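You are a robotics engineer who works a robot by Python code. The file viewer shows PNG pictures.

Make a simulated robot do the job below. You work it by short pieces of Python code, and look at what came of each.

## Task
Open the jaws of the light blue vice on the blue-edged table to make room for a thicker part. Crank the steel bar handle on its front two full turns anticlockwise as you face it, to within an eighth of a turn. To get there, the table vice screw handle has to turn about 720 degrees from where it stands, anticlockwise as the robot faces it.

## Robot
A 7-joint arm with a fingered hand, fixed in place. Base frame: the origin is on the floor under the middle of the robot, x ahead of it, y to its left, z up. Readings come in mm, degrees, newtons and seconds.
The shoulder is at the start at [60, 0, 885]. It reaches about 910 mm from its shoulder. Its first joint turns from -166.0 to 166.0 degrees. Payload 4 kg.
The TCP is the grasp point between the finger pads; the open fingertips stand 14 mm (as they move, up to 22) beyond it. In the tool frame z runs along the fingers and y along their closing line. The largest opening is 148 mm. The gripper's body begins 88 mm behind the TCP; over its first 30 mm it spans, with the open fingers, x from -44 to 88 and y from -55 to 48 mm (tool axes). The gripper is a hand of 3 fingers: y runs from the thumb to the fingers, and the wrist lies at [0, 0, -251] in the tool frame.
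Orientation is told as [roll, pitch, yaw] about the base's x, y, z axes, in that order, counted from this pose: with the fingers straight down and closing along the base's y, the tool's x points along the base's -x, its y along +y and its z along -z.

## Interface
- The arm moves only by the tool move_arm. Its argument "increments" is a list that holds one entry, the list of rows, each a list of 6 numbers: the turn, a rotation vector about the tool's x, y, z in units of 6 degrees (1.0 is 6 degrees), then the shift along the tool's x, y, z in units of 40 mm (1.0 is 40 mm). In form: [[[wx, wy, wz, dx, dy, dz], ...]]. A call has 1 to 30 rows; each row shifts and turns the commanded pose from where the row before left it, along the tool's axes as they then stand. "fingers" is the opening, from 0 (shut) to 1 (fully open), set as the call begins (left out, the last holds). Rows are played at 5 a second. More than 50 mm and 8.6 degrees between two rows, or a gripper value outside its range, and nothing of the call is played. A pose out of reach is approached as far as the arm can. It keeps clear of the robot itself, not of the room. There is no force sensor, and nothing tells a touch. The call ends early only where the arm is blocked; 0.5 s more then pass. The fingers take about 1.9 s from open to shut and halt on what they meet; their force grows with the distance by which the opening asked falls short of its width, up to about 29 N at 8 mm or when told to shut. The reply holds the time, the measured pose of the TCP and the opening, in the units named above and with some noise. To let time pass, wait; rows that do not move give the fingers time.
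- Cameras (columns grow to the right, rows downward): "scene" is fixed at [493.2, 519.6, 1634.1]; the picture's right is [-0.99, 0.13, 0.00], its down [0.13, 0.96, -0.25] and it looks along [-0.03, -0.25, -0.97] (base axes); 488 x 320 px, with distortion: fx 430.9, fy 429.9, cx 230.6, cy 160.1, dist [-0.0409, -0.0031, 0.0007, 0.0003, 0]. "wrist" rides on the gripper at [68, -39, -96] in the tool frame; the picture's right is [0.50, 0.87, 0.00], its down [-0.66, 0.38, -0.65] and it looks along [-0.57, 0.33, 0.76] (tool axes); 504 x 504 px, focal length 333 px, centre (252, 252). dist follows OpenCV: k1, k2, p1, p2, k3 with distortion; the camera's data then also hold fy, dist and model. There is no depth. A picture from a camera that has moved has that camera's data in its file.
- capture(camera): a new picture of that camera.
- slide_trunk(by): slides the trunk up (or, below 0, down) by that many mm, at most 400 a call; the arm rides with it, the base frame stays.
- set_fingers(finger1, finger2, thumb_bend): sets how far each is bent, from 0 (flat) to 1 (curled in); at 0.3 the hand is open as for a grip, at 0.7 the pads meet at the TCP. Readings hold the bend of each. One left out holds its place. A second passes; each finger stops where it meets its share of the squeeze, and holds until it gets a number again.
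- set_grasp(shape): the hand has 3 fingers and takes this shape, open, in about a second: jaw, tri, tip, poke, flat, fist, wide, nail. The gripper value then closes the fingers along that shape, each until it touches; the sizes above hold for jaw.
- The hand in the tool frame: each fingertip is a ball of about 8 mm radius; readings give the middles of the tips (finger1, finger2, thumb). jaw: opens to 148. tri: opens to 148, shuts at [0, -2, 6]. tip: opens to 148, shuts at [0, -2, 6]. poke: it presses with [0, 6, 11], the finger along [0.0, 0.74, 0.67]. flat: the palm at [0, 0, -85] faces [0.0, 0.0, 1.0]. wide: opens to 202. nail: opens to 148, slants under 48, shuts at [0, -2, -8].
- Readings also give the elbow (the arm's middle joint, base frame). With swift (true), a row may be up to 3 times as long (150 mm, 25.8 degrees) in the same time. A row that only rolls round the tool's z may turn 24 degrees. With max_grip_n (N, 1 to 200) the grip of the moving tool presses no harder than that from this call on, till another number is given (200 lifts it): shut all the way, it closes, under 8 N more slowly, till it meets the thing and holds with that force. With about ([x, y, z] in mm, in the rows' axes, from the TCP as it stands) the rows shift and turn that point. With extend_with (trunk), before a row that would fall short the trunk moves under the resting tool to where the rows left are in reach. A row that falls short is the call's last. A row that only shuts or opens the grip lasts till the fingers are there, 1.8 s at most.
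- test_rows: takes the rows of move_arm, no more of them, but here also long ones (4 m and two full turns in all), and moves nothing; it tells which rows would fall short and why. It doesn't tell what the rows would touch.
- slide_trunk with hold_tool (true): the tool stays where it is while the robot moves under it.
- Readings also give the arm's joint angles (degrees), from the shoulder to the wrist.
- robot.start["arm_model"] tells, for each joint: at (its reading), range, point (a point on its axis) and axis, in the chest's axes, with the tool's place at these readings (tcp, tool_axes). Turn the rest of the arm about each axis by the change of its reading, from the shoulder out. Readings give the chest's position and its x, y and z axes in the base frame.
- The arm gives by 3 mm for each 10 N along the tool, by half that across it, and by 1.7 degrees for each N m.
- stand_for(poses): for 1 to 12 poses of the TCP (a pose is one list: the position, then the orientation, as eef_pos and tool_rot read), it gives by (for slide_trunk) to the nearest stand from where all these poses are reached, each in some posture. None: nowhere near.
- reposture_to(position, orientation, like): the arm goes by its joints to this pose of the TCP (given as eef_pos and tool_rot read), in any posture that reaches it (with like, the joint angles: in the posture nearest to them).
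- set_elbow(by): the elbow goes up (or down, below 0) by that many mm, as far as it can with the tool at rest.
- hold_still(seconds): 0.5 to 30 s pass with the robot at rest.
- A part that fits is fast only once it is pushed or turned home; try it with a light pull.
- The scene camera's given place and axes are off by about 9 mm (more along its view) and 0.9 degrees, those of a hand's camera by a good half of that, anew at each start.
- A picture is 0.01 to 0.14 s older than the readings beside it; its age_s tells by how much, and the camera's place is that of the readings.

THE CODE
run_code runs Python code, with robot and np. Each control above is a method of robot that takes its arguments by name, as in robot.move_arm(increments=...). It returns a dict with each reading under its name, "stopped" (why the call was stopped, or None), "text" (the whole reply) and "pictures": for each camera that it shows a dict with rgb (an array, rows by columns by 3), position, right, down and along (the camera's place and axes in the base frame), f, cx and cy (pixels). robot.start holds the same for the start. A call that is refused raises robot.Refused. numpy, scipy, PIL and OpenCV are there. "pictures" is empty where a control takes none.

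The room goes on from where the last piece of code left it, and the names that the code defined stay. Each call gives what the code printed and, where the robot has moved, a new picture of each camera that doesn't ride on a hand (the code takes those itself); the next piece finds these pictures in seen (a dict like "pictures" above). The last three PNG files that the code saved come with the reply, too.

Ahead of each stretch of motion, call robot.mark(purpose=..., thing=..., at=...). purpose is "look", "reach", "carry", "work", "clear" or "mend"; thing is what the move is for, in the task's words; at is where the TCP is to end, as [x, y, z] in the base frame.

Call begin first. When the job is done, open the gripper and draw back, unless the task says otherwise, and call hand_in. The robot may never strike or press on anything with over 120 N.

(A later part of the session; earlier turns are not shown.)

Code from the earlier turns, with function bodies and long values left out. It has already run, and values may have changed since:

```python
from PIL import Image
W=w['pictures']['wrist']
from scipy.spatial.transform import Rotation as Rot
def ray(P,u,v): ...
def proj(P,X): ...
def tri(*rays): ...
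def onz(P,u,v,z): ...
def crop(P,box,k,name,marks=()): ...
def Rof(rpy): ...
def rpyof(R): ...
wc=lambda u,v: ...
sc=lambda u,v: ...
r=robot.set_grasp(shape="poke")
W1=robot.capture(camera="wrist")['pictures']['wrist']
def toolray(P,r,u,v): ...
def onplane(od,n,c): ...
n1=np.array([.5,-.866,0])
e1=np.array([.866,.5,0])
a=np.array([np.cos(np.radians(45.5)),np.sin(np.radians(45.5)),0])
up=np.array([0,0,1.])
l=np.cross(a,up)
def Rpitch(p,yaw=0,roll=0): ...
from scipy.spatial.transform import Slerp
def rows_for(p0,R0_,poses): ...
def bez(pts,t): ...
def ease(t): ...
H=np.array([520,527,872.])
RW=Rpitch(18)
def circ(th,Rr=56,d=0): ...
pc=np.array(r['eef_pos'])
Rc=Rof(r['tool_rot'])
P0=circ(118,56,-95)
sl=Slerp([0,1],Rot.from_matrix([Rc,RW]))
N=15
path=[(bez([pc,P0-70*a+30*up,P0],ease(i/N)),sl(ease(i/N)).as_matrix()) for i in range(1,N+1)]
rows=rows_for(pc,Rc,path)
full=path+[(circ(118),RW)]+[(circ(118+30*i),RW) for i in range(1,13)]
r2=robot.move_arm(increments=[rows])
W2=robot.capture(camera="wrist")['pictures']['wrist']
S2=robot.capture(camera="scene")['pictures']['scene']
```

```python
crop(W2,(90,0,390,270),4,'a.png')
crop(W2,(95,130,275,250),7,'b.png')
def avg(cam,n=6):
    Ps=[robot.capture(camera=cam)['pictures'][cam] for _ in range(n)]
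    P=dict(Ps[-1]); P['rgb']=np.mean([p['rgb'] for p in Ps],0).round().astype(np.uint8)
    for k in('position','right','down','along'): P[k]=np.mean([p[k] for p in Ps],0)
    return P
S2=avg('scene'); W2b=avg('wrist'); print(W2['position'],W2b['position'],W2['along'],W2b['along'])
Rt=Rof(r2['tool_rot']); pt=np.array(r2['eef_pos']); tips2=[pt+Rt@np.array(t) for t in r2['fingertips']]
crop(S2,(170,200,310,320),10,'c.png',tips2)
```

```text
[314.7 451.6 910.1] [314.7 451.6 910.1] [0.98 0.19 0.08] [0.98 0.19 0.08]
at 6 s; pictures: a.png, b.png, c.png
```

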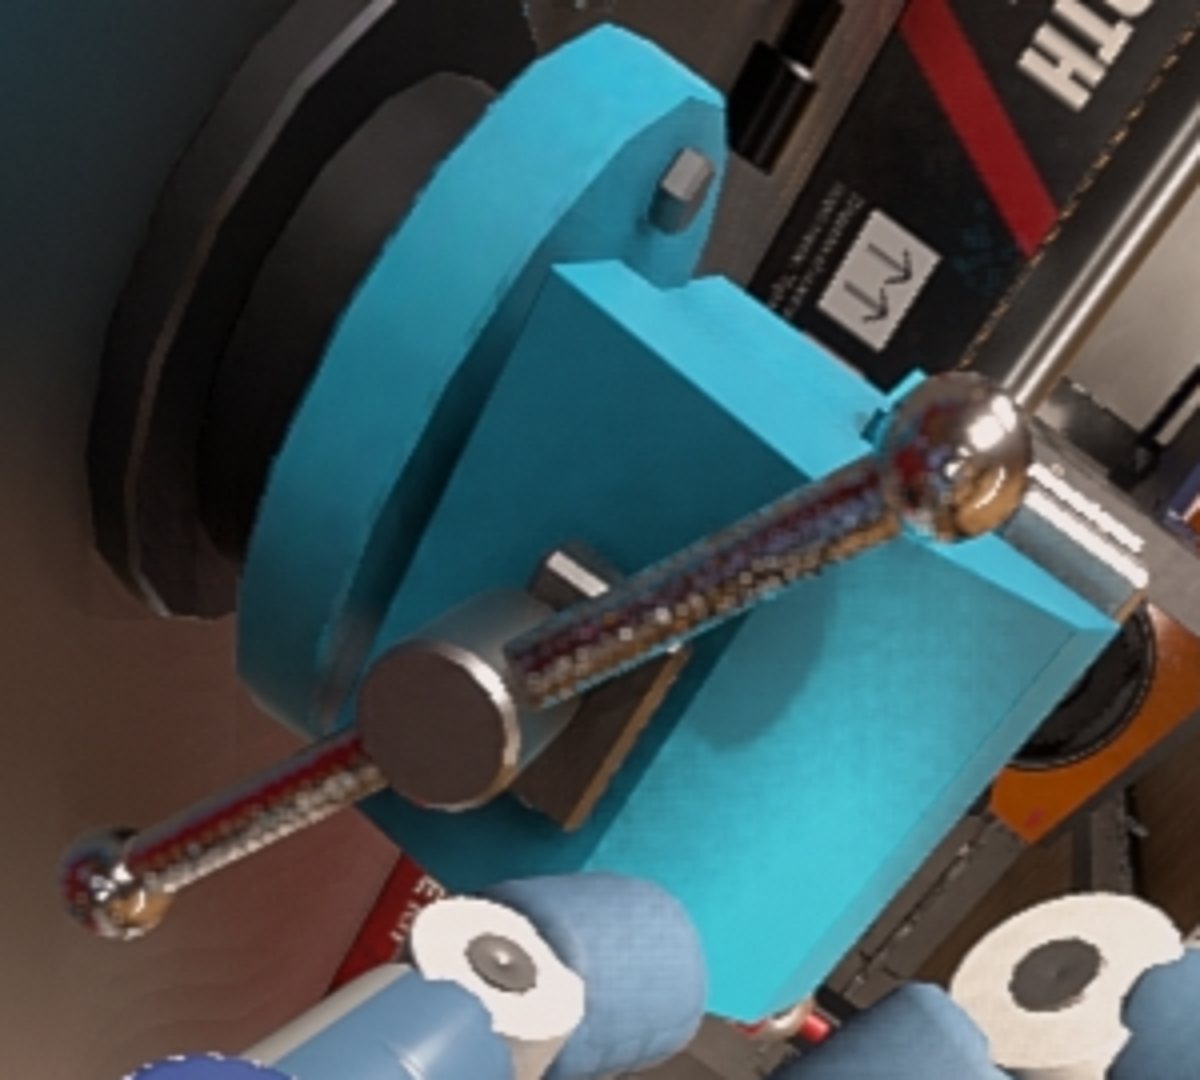

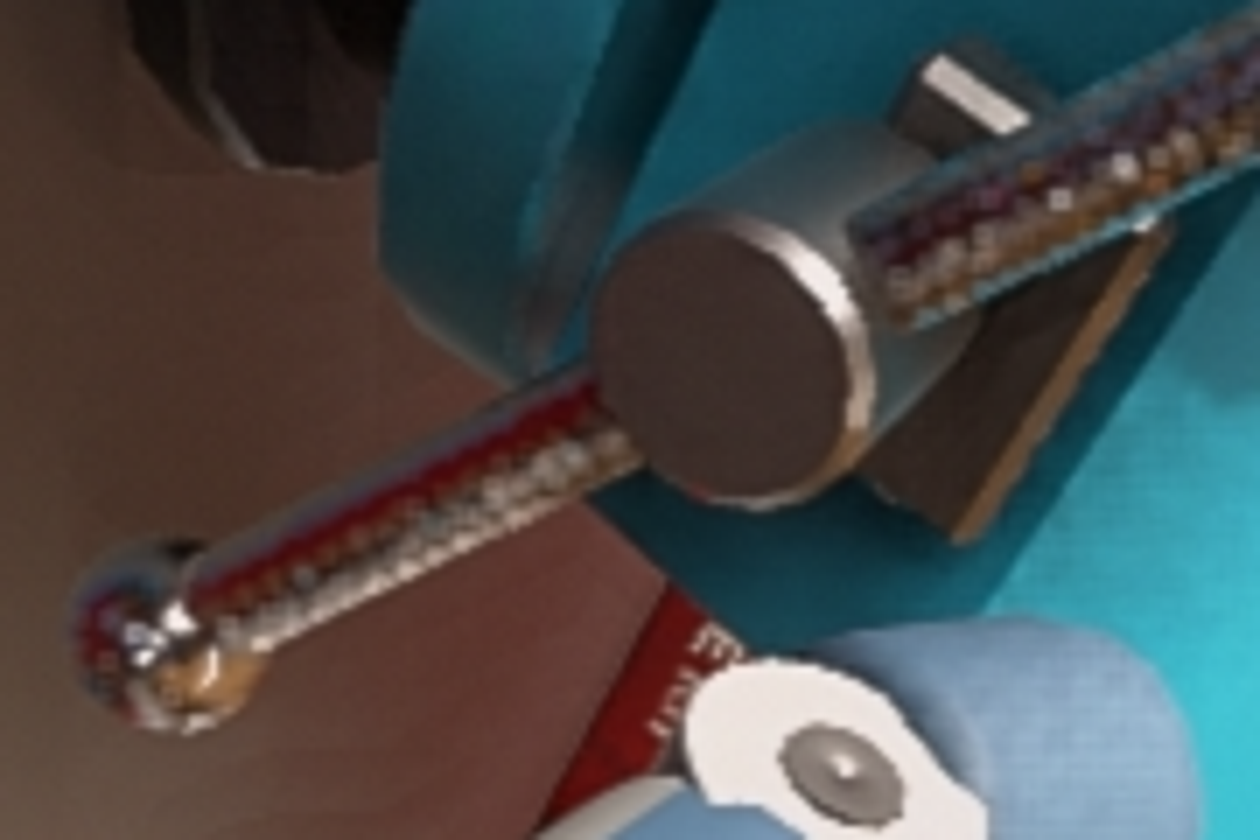

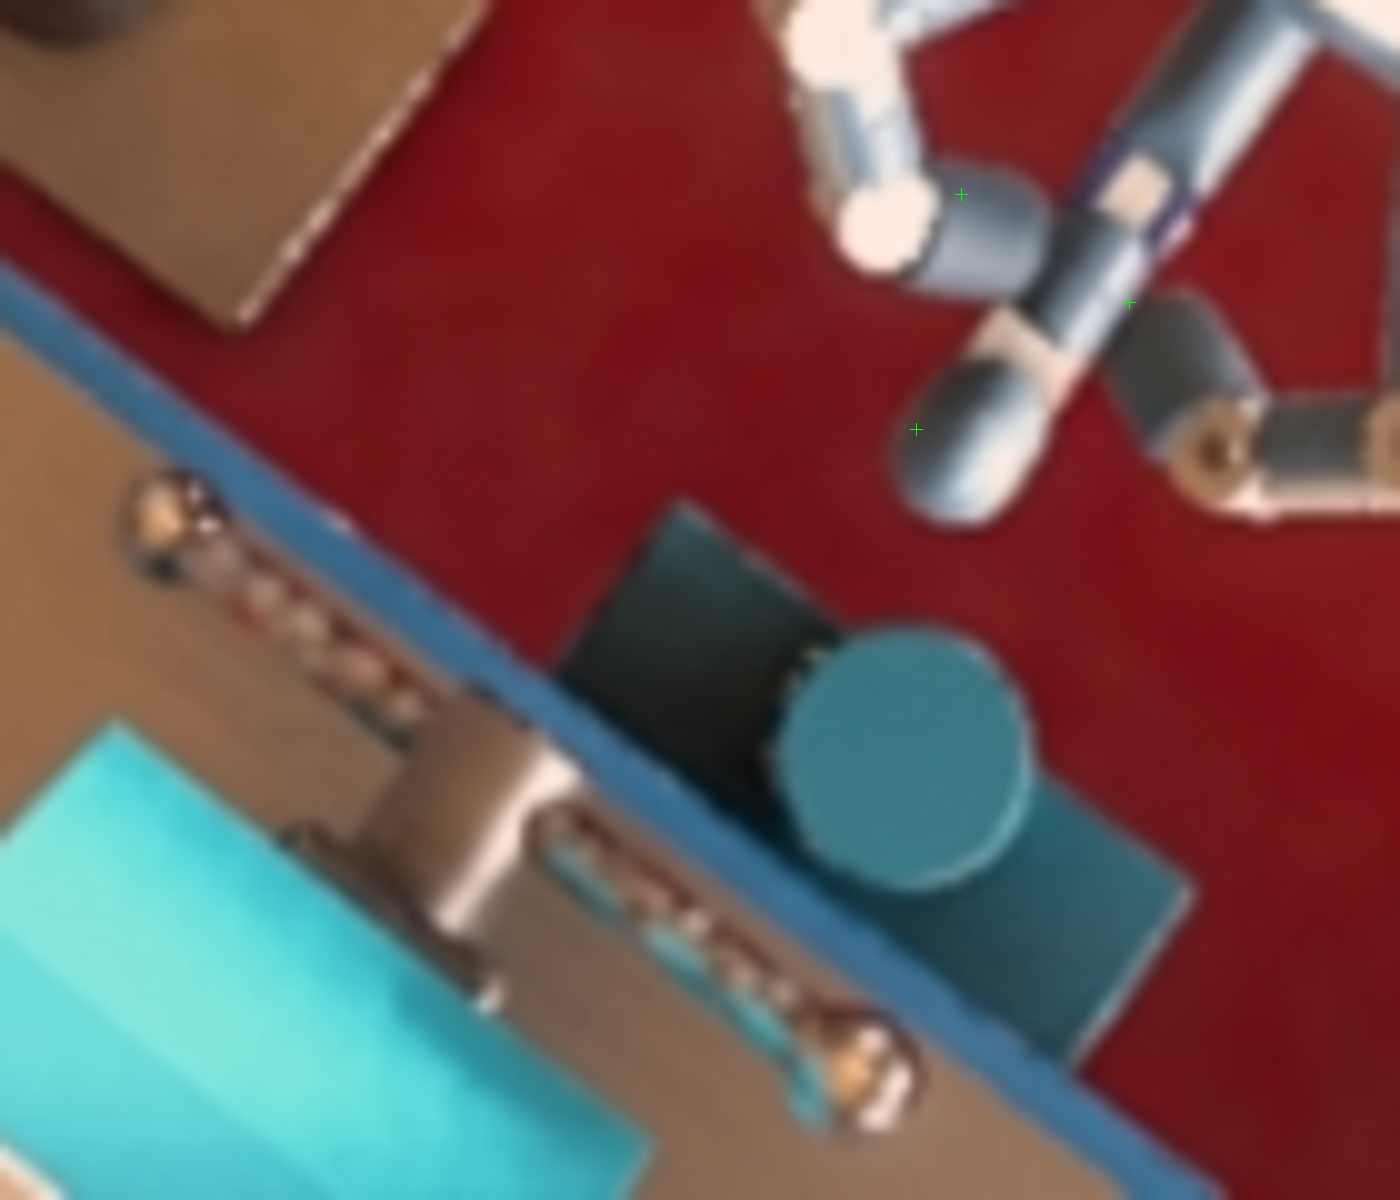

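```python
from scipy.optimize import least_squares
A2=lambda u,v:(90+u/4-.5,v/4-.5); B2=lambda u,v:(95+u/7-.5,130+v/7-.5); C2=lambda u,v:(170+u/10-.5,200+v/10-.5)
views={'S':S2,'W':W,'W1':W1,'W2':W2}
obs=[('ball1','S',C2(172,525),.5),('ball1','W',wc(190,260),.5),('ball1','W2',B2(170,635),.5),
('ball2','S',C2(868,1072),.5),('ball2','W2',A2(956,455),.5),
('face','W',wc(632,290),.5),('face','W2',B2(722,362),.5),('face','S',C2(535,730),1.2),
('jTR','S',C2(115,718),.5),('jTR','W',wc(385,597),.5),('jTR','W2',A2(572,884),2),
('jTL','S',C2(652,1140),.5),('jTL','W',wc(995,497),.7),
('jBR','W',wc(305,440),.7),('jBR','W2',A2(352,810),1.5),
('jBL','W2',A2(553,266),.5),('jBL','W',wc(915,385),4),
('pR','W',wc(562,530),.6),('pR','W2',B2(958,542),.6),('pR','S',C2(290,830),1.),
('pL','W',wc(790,490),.6),('pL','W2',B2(1162,228),.6),('pL','S',C2(490,995),1.),
('j2R','S',sc(322,560),1),('j2R','W',wc(468,912),.6),
('j3R','S',sc(248,640),.7),('j3R','W',wc(480,1020),.6),
('post','S',C2(905,758),.5),('post','W',(340+633/7-.5,90+686/7-.5),.5),
('rod','S',(266/3-.5,233/3-.5),.6),('rod','W',(101,385.5),.7),
('fp1','S',(409/3-.5,568/3-.5),.8),('fp1','W',(180.5,116),2),('fp2','S',(657/3-.5,601/3-.5),.7),('fp2','W',(249,39),.7),('fp3','S',(584/3-.5,697/3-.5),.7),('fp3','W',(260.5,92),.7),('fp4','S',(485/3-.5,473/3-.5),.8),('fp4','W',(163.5,66),.7),
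('thumb','S',C2(953,475),1.)]
def corr(P,e,wrist):
    Q=dict(P); M=np.column_stack([P['right'],P['down'],P['along']])
    Q['position']=P['position']+M@e[:3]; M2=M@Rot.from_rotvec(np.radians(e[3:])).as_matrix()
    Q['right'],Q['down'],Q['along']=M2.T; return Q
def solve(obs,views,known,extra=None):
    names=[n for n in dict.fromkeys(o[0] for o in obs) if n not in known]
    X0=[tri(*[ray(views[o[1]],*o[2]) for o in obs if o[0]==n])[0] for n in names]
    def un(x):
        V={k:corr(P,x[:6] if k[0]=='S' else x[6:12],k[0]!='S') for k,P in views.items()}
        X=dict(known); X.update({n:x[12+3*i:15+3*i] for i,n in enumerate(names)}); return V,X
    def f(x):
        V,X=un(x); res=[x[:3]/np.array([5,5,9]),x[3:6]/.55,x[6:9]/3,x[9:12]/.33]
        res+=[(proj(V[v],X[n])-np.array(uv))/s for n,v,uv,s in obs]
        if extra: res.append(np.array(extra(X)))
        return np.concatenate(res)
    sol=least_squares(f,np.concatenate([np.zeros(12),*X0]),loss='soft_l1'); V,X=un(sol.x)
    C=np.linalg.inv(sol.jac.T@sol.jac); sd={n:np.sqrt(np.diag(C))[12+3*i:15+3*i] for i,n in enumerate(names)}
    return sol,V,X,sd
def extra(X): return [(X['jTR'][2]-X['jTL'][2])/.5,(X['pR'][2]-X['pL'][2])/.5,(X['jBR'][2]-X['jBL'][2])/.5,(X['jBL']-X['jTL'])[0]/.7,(X['jBL']-X['jTL'])[1]/.7,(X['jBR']-X['jTR'])[0]/.7,(X['jBR']-X['jTR'])[1]/.7]+[(X[k][2]-X['fp2'][2])/2 for k in('fp1','fp3','fp4')]
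sol,V,X,sd=solve(obs,views,{'thumb':tips2[2]},extra)
print(sol.x[:12],sol.cost)
for n in sd: print(n,X[n],sd[n],'lat,ax',round(X[n]@l,1),round(X[n]@a,1),[ (v,(proj(V[v],X[n])-uv).round(1).tolist()) for m,v,uv,s in obs if m==n])
Hh=(X['ball1']+X['ball2'])/2; d=X['ball1']-X['ball2']; print('H',Hh,Hh@l,Hh@a,np.linalg.norm(d)/2,np.degrees(np.arctan2(d[2],d@l)),np.degrees(np.arctan2(d[1],d[0]))+90)
d=X['jTR']-X['jTL'];print(np.degrees(np.arctan2(d[1],d[0]))+90)
print('ball r',81/4/333*np.linalg.norm(X['ball2']-V['W2']['position']),'hub r',150/7/333*np.linalg.norm(X['face']-V['W2']['position']))
```

```text
[-4.7  -2.08 15.33  0.12 -0.06  0.07  4.28 -3.91 -2.51  0.2  -0.2  -0.34] 44.98668099278644
ball1 [571.27 469.58 832.95] [2.94 1.57 6.23] lat,ax 78.3 735.3 [('S', [0.1, 0.0]), ('W', [0.1, 0.4]), ('W2', [-0.2, 0.0])]
ball2 [466.27 571.4  915.11] [2.19 2.25 4.97] lat,ax -67.9 734.4 [('S', [-0.5, -0.4]), ('W2', [0.1, -0.1])]
face [511.78 513.24 873.64] [2.29 1.58 5.55] lat,ax 5.3 724.8 [('W', [0.2, 0.1]), ('W2', [-0.1, 0.0]), ('S', [-0.5, -0.2])]
jTR [577.93 503.81 902.8 ] [3.07 1.81 5.2 ] lat,ax 59.1 764.4 [('S', [-0.2, 0.8]), ('W', [-0.2, 0.1]), ('W2', [-12.4, 17.5])]
jTL [500.21 579.34 902.8 ] [2.23 2.43 5.21] lat,ax -49.3 763.8 [('S', [0.2, 0.4]), ('W', [0.5, -0.3])]
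jBR [579.3  503.76 849.72] [3.56 1.88 6.12] lat,ax 60.1 765.3 [('W', [0.6, -5.1]), ('W2', [-12.2, -1.5])]
jBL [499.16 580.15 849.1 ] [2.58 2.53 6.06] lat,ax -50.6 763.7 [('W2', [0.1, 0.3]), ('W', [-5.3, -13.0])]
pR [550.9  523.31 897.41] [2.81 1.55 5.19] lat,ax 26.1 759.4 [('W', [-0.9, -0.2]), ('W2', [0.4, -0.1]), ('S', [0.6, -0.5])]
pL [521.81 552.27 897.43] [2.46 1.9  5.19] lat,ax -14.9 759.6 [('W', [-0.4, 0.2]), ('W2', [0.1, -0.2]), ('S', [0.7, -1.0])]
j2R [598.55 526.2  952.04] [3.49 2.16 4.45] lat,ax 58.1 794.8 [('S', [-0.5, -0.2]), ('W', [0.1, -0.1])]
j3R [613.66 540.28 961.71] [3.63 2.06 4.25] lat,ax 59.0 815.5 [('S', [-0.2, -0.1]), ('W', [0.1, -0.1])]
post [443.74 528.38 774.9 ] [2.03 2.13 7.67] lat,ax -53.8 687.9 [('S', [0.1, 0.0]), ('W', [-0.1, 0.0])]
rod [ 664.53  217.41 1052.83] [5.04 4.76 3.14] lat,ax 321.6 620.8 [('S', [0.1, 0.1]), ('W', [-0.1, 0.0])]
fp1 [802.91 176.58  74.82] [10.24  8.65 29.06] lat,ax 448.9 688.7 [('S', [-0.2, -0.2]), ('W', [1.9, -0.3])]
fp2 [507.76 258.69  74.84] [ 5.01  6.69 29.01] lat,ax 180.8 540.4 [('S', [0.2, 0.1]), ('W', [-0.1, 0.1])]
fp3 [610.81 360.54  74.95] [ 6.4   5.55 28.99] lat,ax 183.0 685.3 [('S', [-0.5, -0.0]), ('W', [0.2, -0.3])]
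fp4 [696.95  71.26  74.75] [ 8.36 10.17 29.07] lat,ax 447.2 539.3 [('S', [0.6, 0.1]), ('W', [-0.2, 0.2])]
H [518.77 520.49 874.03] 5.1976105922566145 734.846693227241 83.87833405818932 -29.325033849022855 45.881862840030756
45.81929334264879
ball r 11.74035932232231 hub r 13.636144588160478
at 6 s; pictures: none, as the robot has not moved
```

```python
obs=[o for o in obs if (o[0],o[1]) not in (('jTR','W2'),('jBR','W2'),('jBL','W')) and o[0] not in('jBR','jBL')]
def extra(X): return [(X['jTR'][2]-X['jTL'][2])/.5,(X['pR'][2]-X['pL'][2])/.5]+[(X[k][2]-X['fp2'][2])/2 for k in('fp1','fp3','fp4')]
sol,V,X,sd=solve(obs,views,{'thumb':tips2[2]},extra)
H=(X['ball1']+X['ball2'])/2; d=X['ball1']-X['ball2']; dj=X['jTR']-X['jTL']
print(sol.x[:12],sol.cost,H,np.degrees(np.arctan2(d[2],d@l)),np.degrees(np.arctan2(d[1],d[0]))+90,np.degrees(np.arctan2(dj[1],dj[0]))+90)
a=np.array([np.cos(np.radians(45.8)),np.sin(np.radians(45.8)),0]); l=np.cross(a,up)
H0=H.copy(); X0=dict(X); ES=sol.x[:6]; EW=sol.x[6:12]
RW=Rof(r2['tool_rot']); TIP=np.array([0.3,0,6.])
def tcp(th,d,Rr=56): return circ(th,Rr,d)-RW@TIP
pc=np.array(r2['eef_pos']); P1=tcp(118,4); print(pc,P1,(P1-pc)@a,(P1-pc)@l)
assert np.linalg.norm(H-[518.8,520.5,874])<3
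N=6
rows=rows_for(pc,RW,[(bez([pc,P1-40*a,P1],t),RW) for t in (.15,.35,.57,.77,.92,1)])
robot.mark(purpose="reach",thing="steel bar handle of the light blue vice",at=[float(x) for x in P1])
r3=robot.move_arm(increments=[rows]); print(r3['text'])
def tipof(r): return np.array(r['eef_pos'])+Rof(r['tool_rot'])@np.array(r['fingertips'][2])
def polar(p): q=p-H; return np.round([np.degrees(np.arctan2(q[2],q@l))%360,np.hypot(q[2],q@l),q@a],1)
print('tip',polar(tipof(r3)))
W3=robot.capture(camera="wrist")['pictures']['wrist']; S3=avg('scene')
mk=[X['ball1'],X['ball2'],X['face'],tipof(r3)]
crop(corr(W3,EW,1),(0,0,504,504),2,'b.png',mk); crop(corr(S3,ES,0),(170,210,310,320),9,'a.png',mk)
```

```text
[-3.69 -3.22 15.6   0.08 -0.1   0.26  3.96 -4.05 -3.19  0.21 -0.27 -0.31] 8.445365931773605 [518.82 520.28 873.27] -29.351414012464573 45.97082830825363 45.208837127125534
[433.6 477.9 915.7] [498.99 537.19 924.57] 88.08894079169733 5.54291689538821
time_s: 7.6
eef_pos: [499.6, 536.2, 925.2]
tool_rot: [71.9, -0.1, -44.3]
width: 0.0
shape: poke
bend: [0.78, 0.78, 0.9]
fingertips: [[15.7, 9.2, -33.7], [-16.1, 10.0, -31.9], [0.4, -0.4, 6.1]]
joint angles: [-67.3, 26.9, -17.8, 102.4, 8.1, -19.6, 1.5]
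elbow: [143.8, 164.3, 1168.8]
joints allow a turn about the tool's z of: [320.0, -330.0]
trunk travel left (down, up): [-320.0, 270.0]
chest position: [0.9, 0.5, 889.2]
chest axes: [[1.0, 0.0, 0.0001], [0.0, 1.0, -0.0001], [-0.0001, 0.0001, 1.0]]
tip [117.   55.7   3.7]
at 8 s; pictures: scene, b.png, a.png
```

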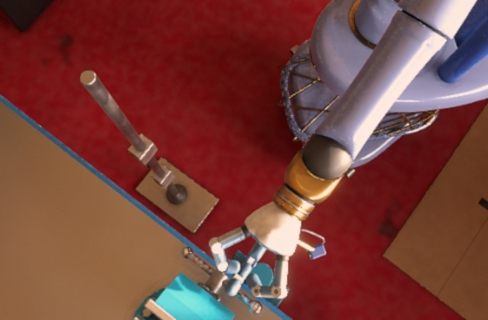

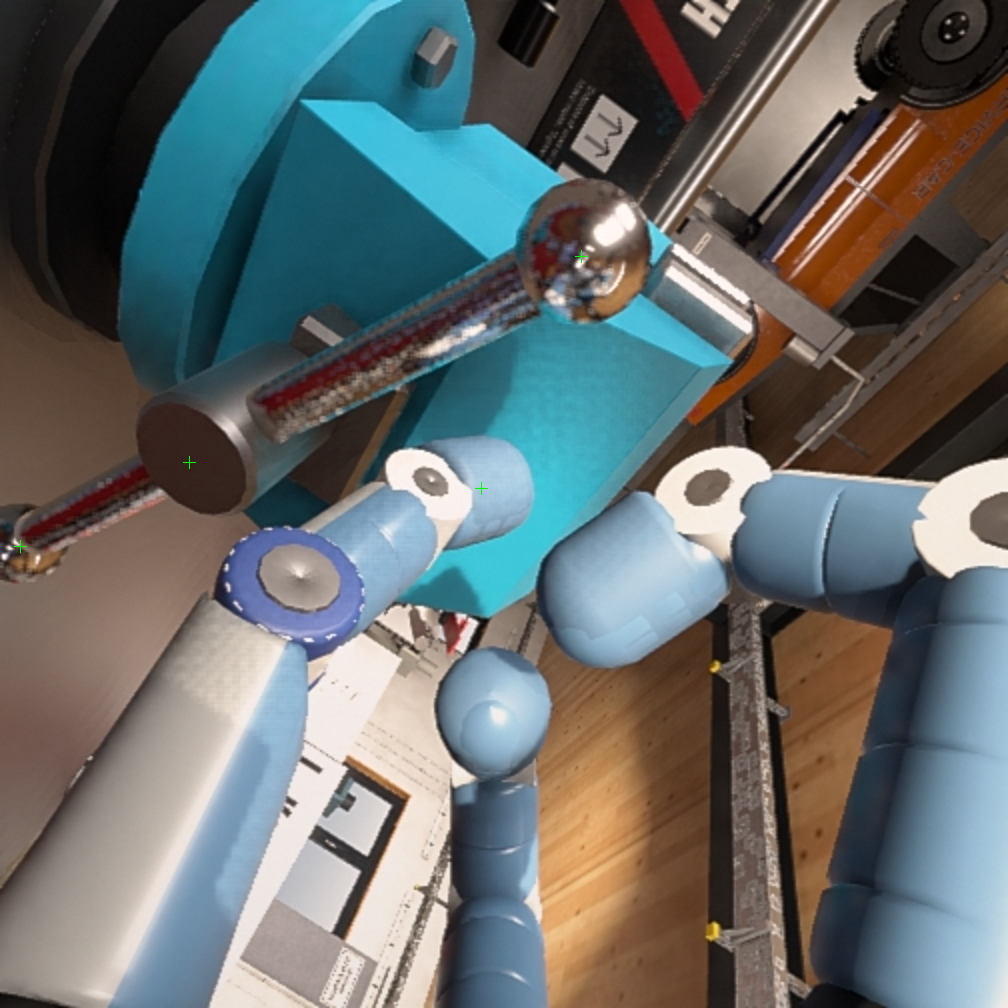

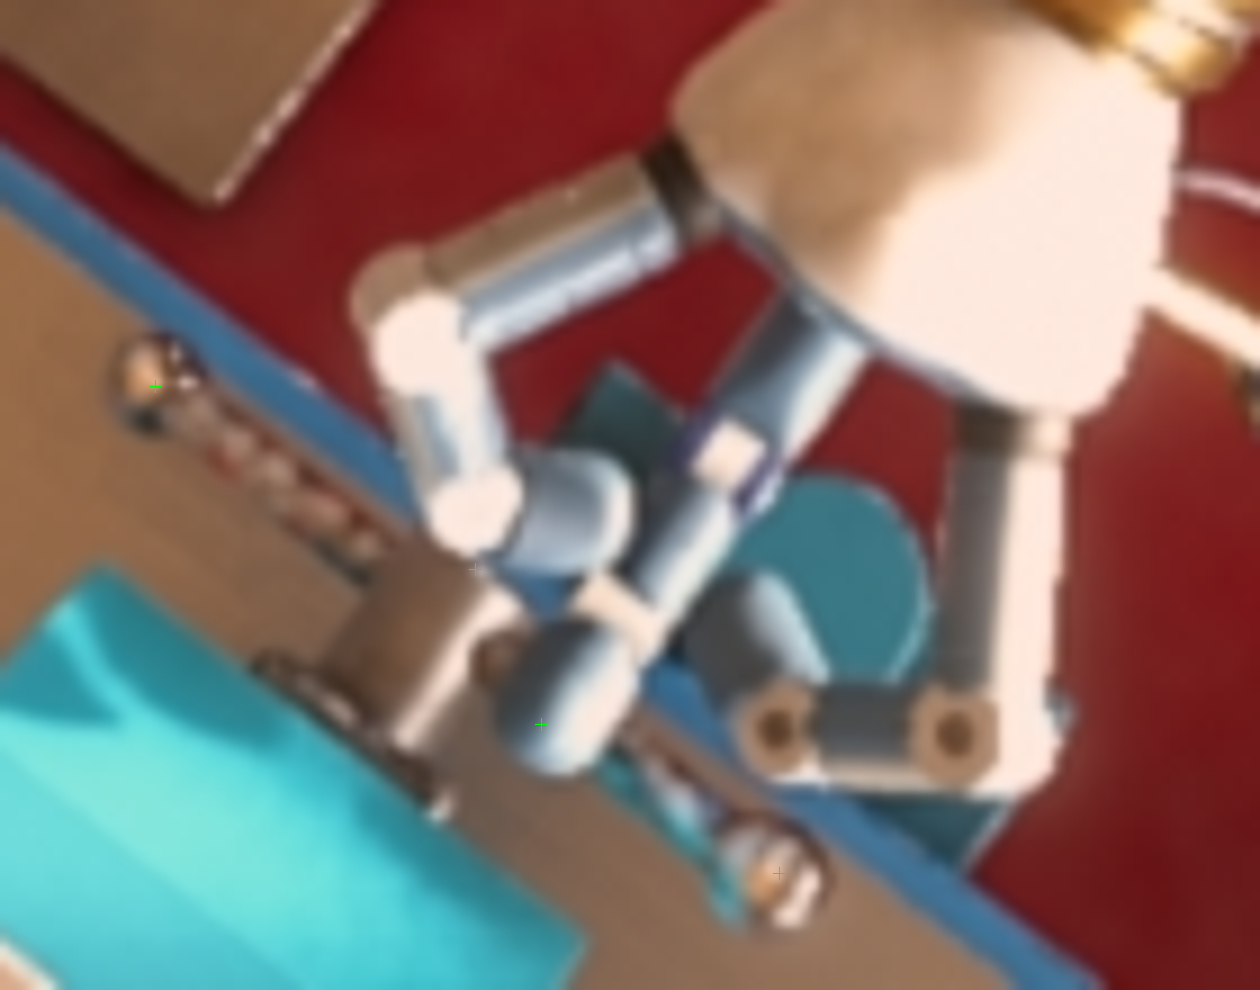

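```python
cur=P1.copy(); th=118
def crank(th1,d0,d1,step=15,Rr=56):
    global cur,th
    n=int(round((th1-th)/step)); pts=[tcp(th+(th1-th)*i/n,d0+(d1-d0)*i/n,Rr) for i in range(1,n+1)]
    robot.mark(purpose="work",thing="steel bar handle of the light blue vice",at=[float(x) for x in pts[-1]])
    r=robot.move_arm(increments=[rows_for(cur,RW,[(p,RW) for p in pts])]); cur=pts[-1]; th=th1
    print(r['stopped'],r['eef_pos'],cur,r['tool_rot'],r['fingertips'],r['joint angles'],'tip',polar(tipof(r)))
    return r
def look(r,ang,dd=0):
    Wp=corr(robot.capture(camera="wrist")['pictures']['wrist'],EW,1); Sp=corr(avg('scene',3),ES,0)
    mk=[circ(ang,84,dd),circ(ang+180,84,dd),H+(dd-10)*a,tipof(r)]
    crop(Wp,(0,0,504,504),2,'b.png',mk); crop(Sp,(150,210,290,320),8,'a.png',mk); return Wp,Sp
r4=crank(223,4,4)
W4,S4=look(r4,223+16.6)
```

```text
None [490.1, 547.3, 839.4] [488.47 547.41 836.94] [71.9, -0.1, -44.3] [[15.7, 9.2, -33.7], [-16.1, 10.0, -31.9], [0.5, -0.6, 5.6]] [-67.7, 36.4, -16.4, 105.1, 9.9, -31.3, 3.3] tip [222.2  53.9   4.5]
at 9 s; pictures: scene, b.png, a.png
```

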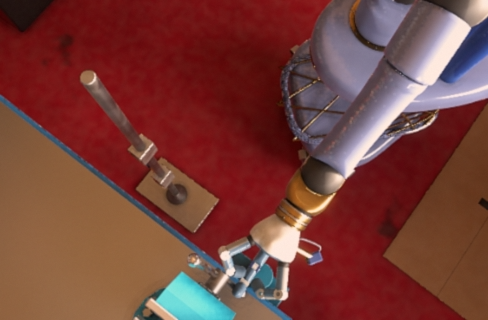

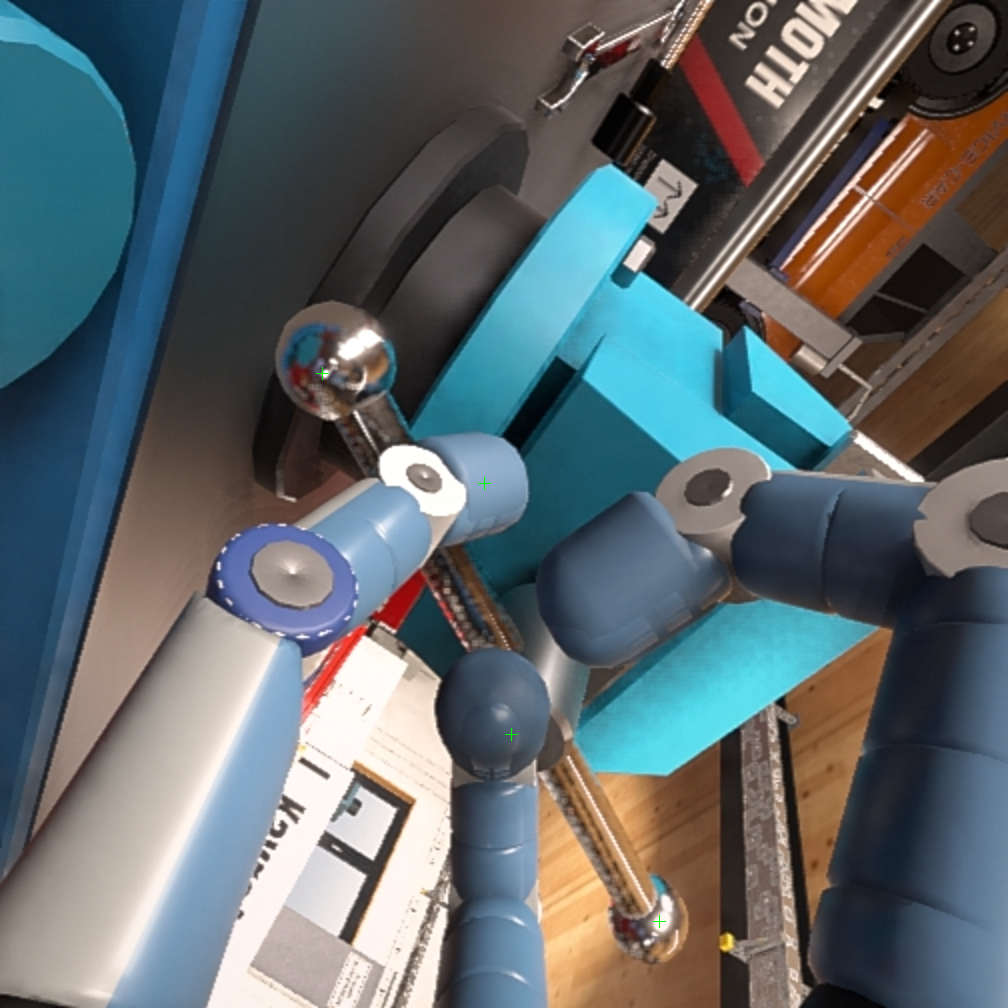

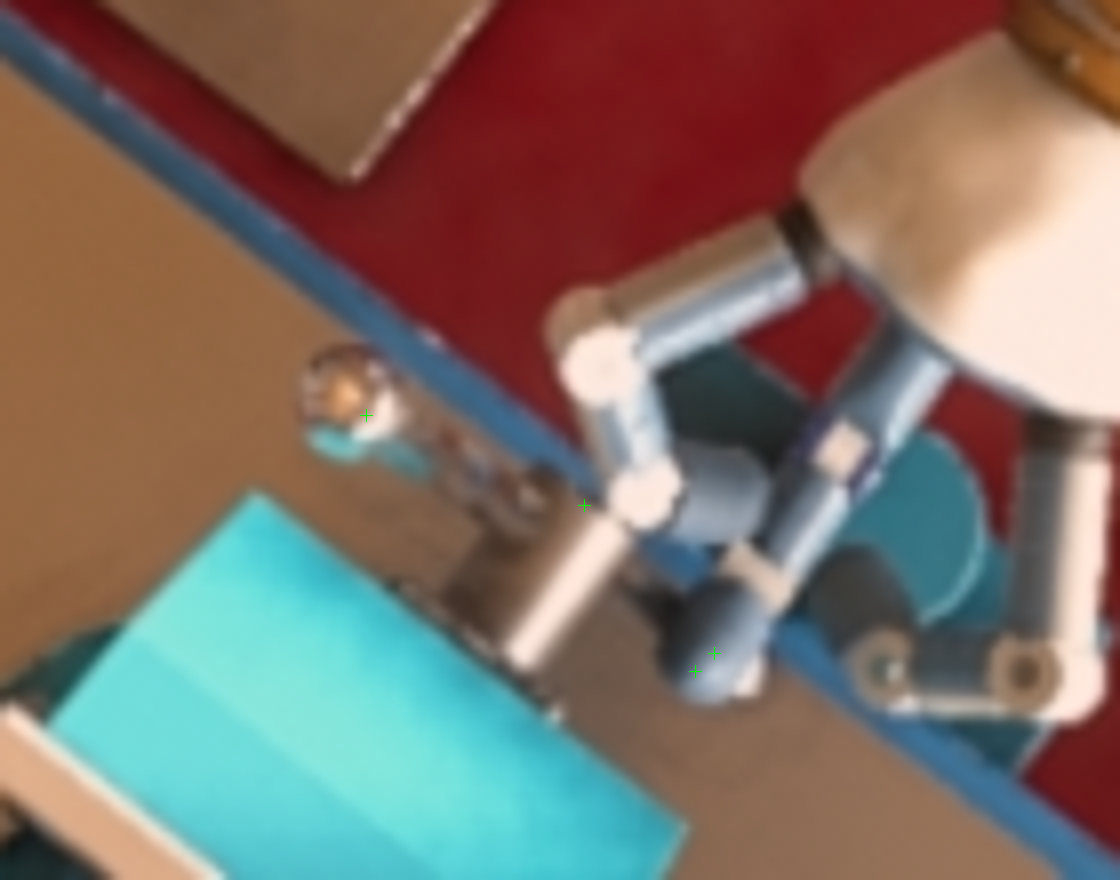

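```python
r5=crank(478,3.5,0)
W5,S5=look(r5,478+15,-4.5)
for nm,Sx in (('S2',S2),('S5',S5)):
    crop(Sx,(130,255,250,320),10,nm+'.png')
Image.fromarray(np.vstack([np.array(Image.open('S2.png')),np.array(Image.open('S5.png'))])).save('c.png')
import os; os.remove('S2.png'); os.remove('S5.png')
```

```text
None [496.7, 534.3, 926.5] [496.2  534.32 924.57] [71.9, -0.1, -44.3] [[15.7, 9.2, -33.7], [-16.1, 10.0, -31.9], [0.0, 0.8, 4.7]] [-70.1, 26.6, -21.2, 103.2, 6.2, -19.6, 4.6] tip [116.   58.4  -0.7]
at 13 s; pictures: scene, b.png, a.png, c.png
```

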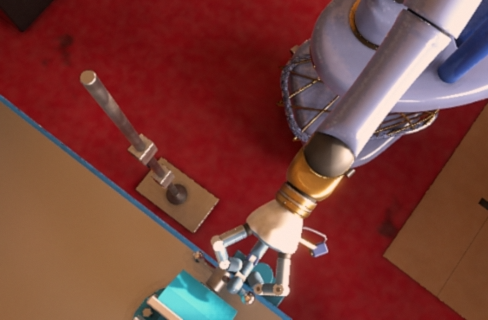

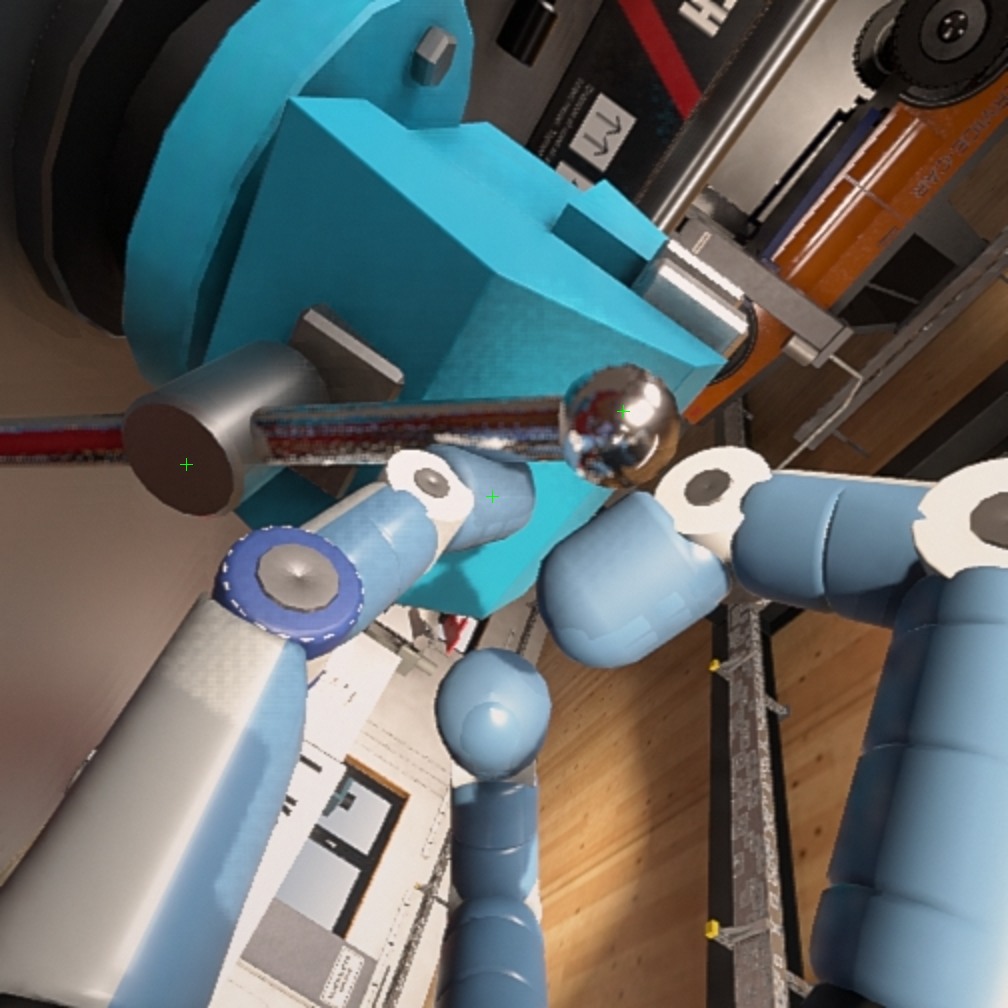

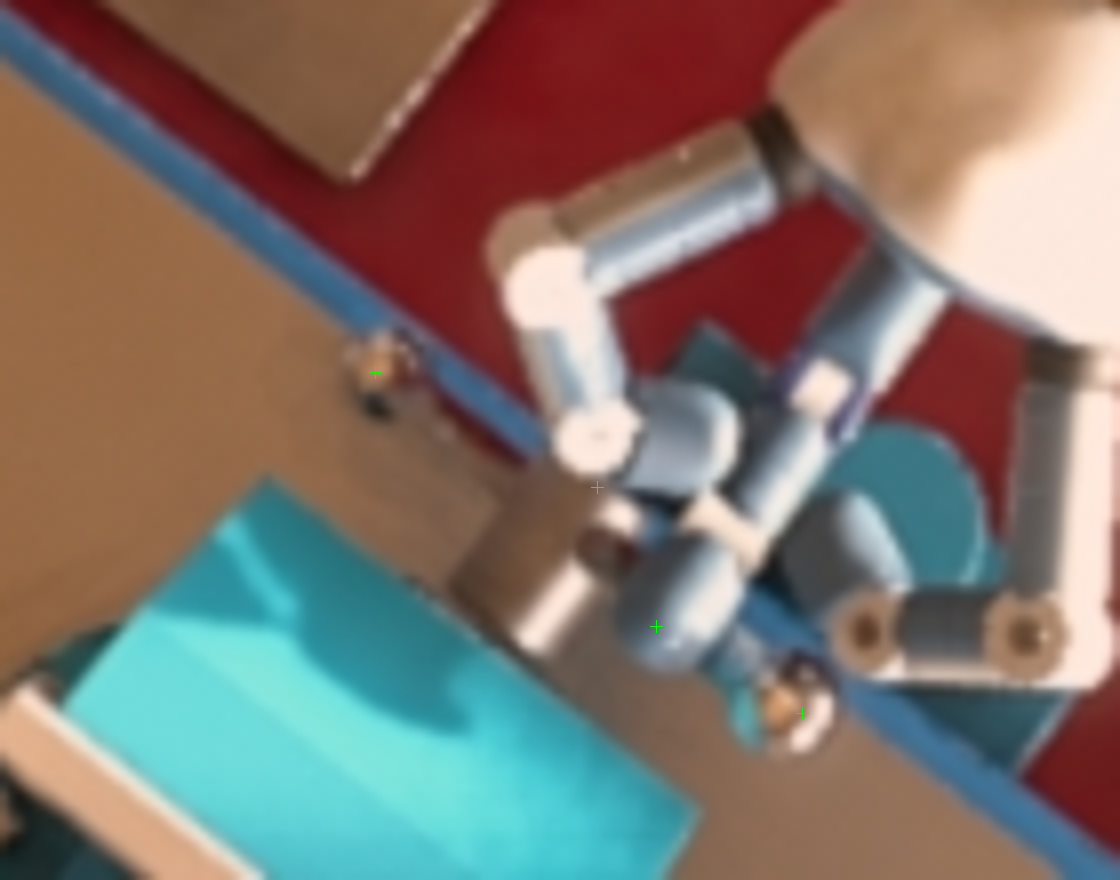

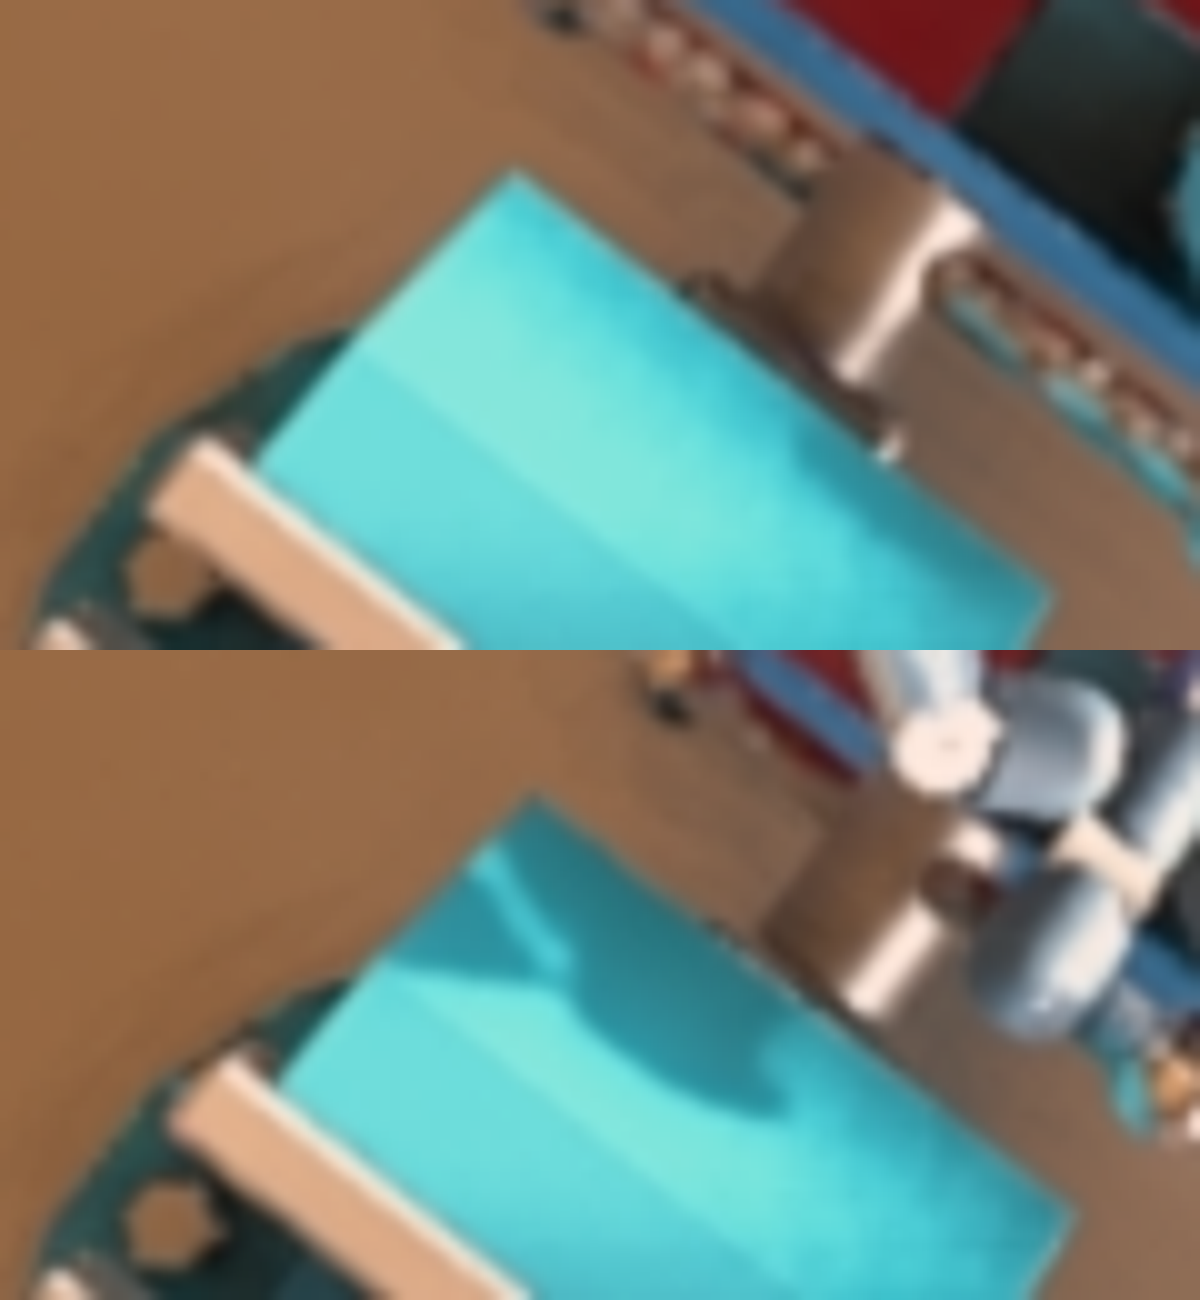

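```python
r6=crank(858,-0.5,-7)
W6,S6=look(r6,150.7,-12)
```

```text
None [481.3, 539.8, 913.4] [480.33 539.99 912.6 ] [72.1, -0.2, -44.4] [[15.5, 9.2, -32.1], [-17.2, 10.3, -32.2], [-0.2, 0.5, 5.8]] [-75.6, 28.1, -25.6, 104.8, 8.1, -21.7, 5.7] tip [136.1  55.9  -6.5]
at 19 s; pictures: scene, b.png, a.png
```

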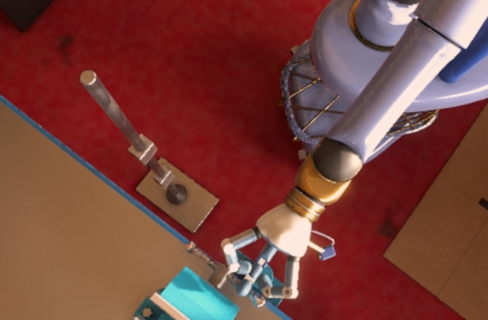

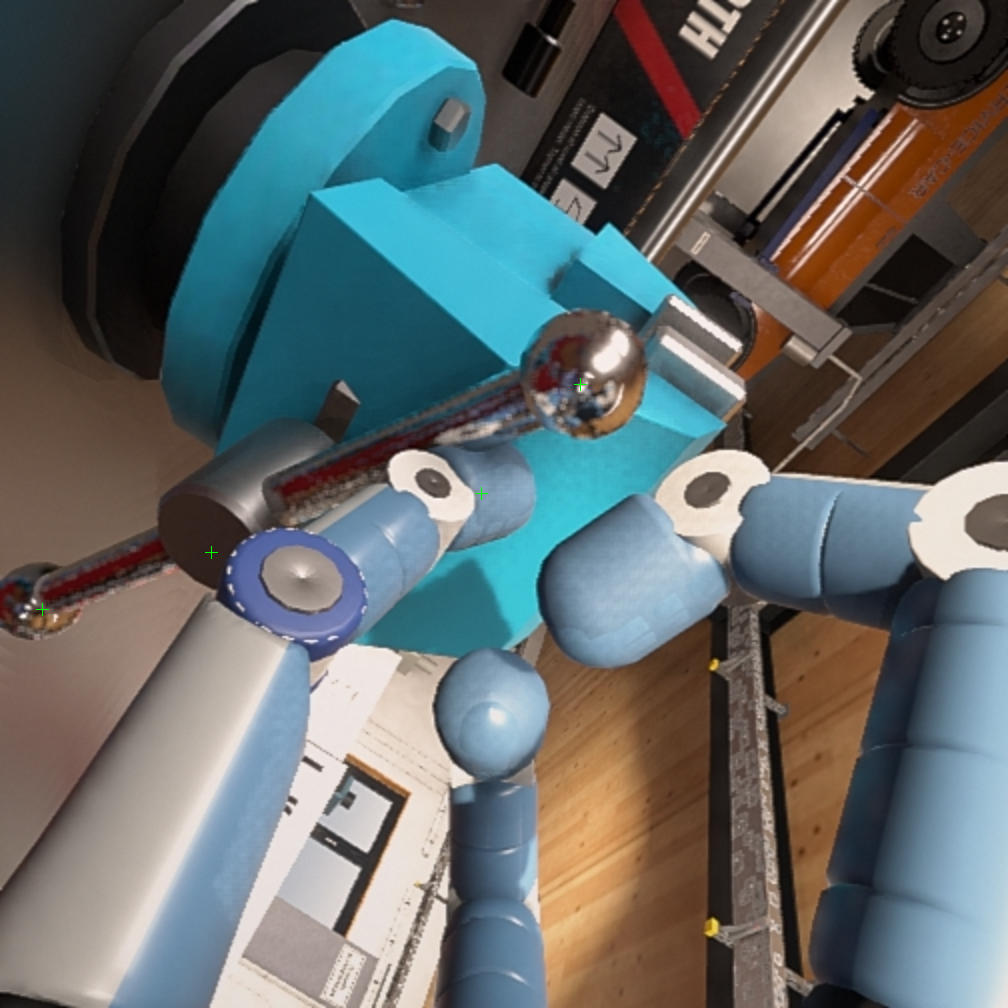

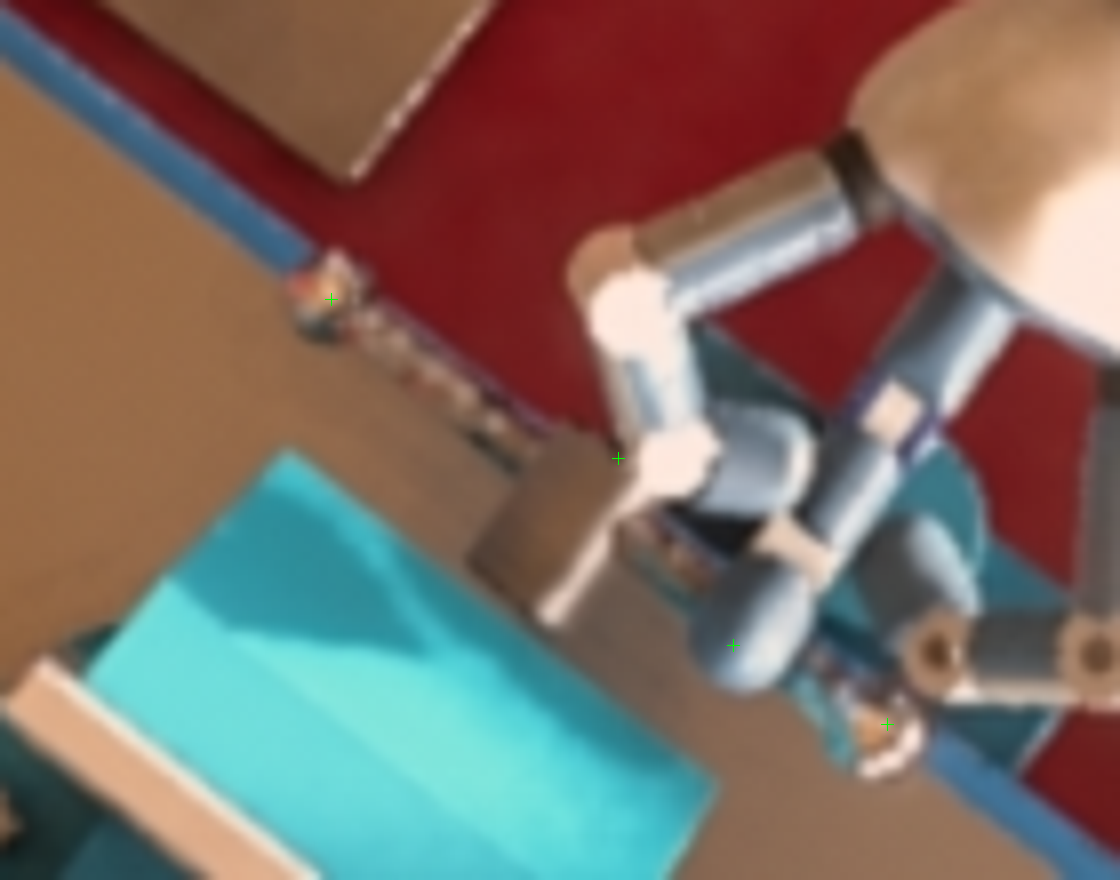

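```python
off=np.cos(np.radians(60.7))*l+np.sin(np.radians(60.7))*up
PE=cur-130*a+60*up
pts=[bez([cur,cur+10*off-15*a,cur-70*a+20*off,PE],t) for t in (.12,.28,.45,.62,.78,.91,1)]
robot.mark(purpose="clear",thing="steel bar handle of the light blue vice",at=[float(x) for x in PE])
r7=robot.move_arm(increments=[rows_for(cur,RW,[(p,RW) for p in pts])]); print(r7['stopped'],r7['eef_pos'])
r8=robot.set_grasp(shape="jaw"); print(r8['text'])
W8=corr(robot.capture(camera="wrist")['pictures']['wrist'],EW,1); S8=corr(avg('scene'),ES,0)
mk=[circ(150.7,84,-12),circ(-29.3,84,-12),H-22*a]
crop(W8,(0,0,504,504),2,'b.png',mk)
crop(S2,(120,215,310,320),6,'t1.png'); crop(S8,(120,215,310,320),6,'t2.png',mk)
Image.fromarray(np.vstack([np.array(Image.open('t1.png')),np.array(Image.open('t2.png'))])).save('a.png'); os.remove('t1.png'); os.remove('t2.png')
```

```text
None [390.3, 445.7, 972.7]
time_s: 21.5
eef_pos: [390.5, 445.8, 973.0]
tool_rot: [72.0, -0.1, -44.4]
width: 147.1
shape: jaw
bend: [0.31, 0.31, 0.31]
fingertips: [[69.6, 40.0, 7.5], [-68.2, 39.6, 6.9], [-0.2, -78.6, 7.9]]
joint angles: [-93.4, 2.1, -34.9, 127.1, 31.6, -23.3, -24.4]
elbow: [78.1, 45.2, 1219.7]
trunk travel left (down, up): [-320.0, 270.0]
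chest position: [0.6, -1.0, 888.1]
chest axes: [[1.0, 0.0, 0.0], [0.0, 1.0, -0.0001], [0.0, 0.0001, 1.0]]
at 21 s; pictures: scene, b.png, a.png
```

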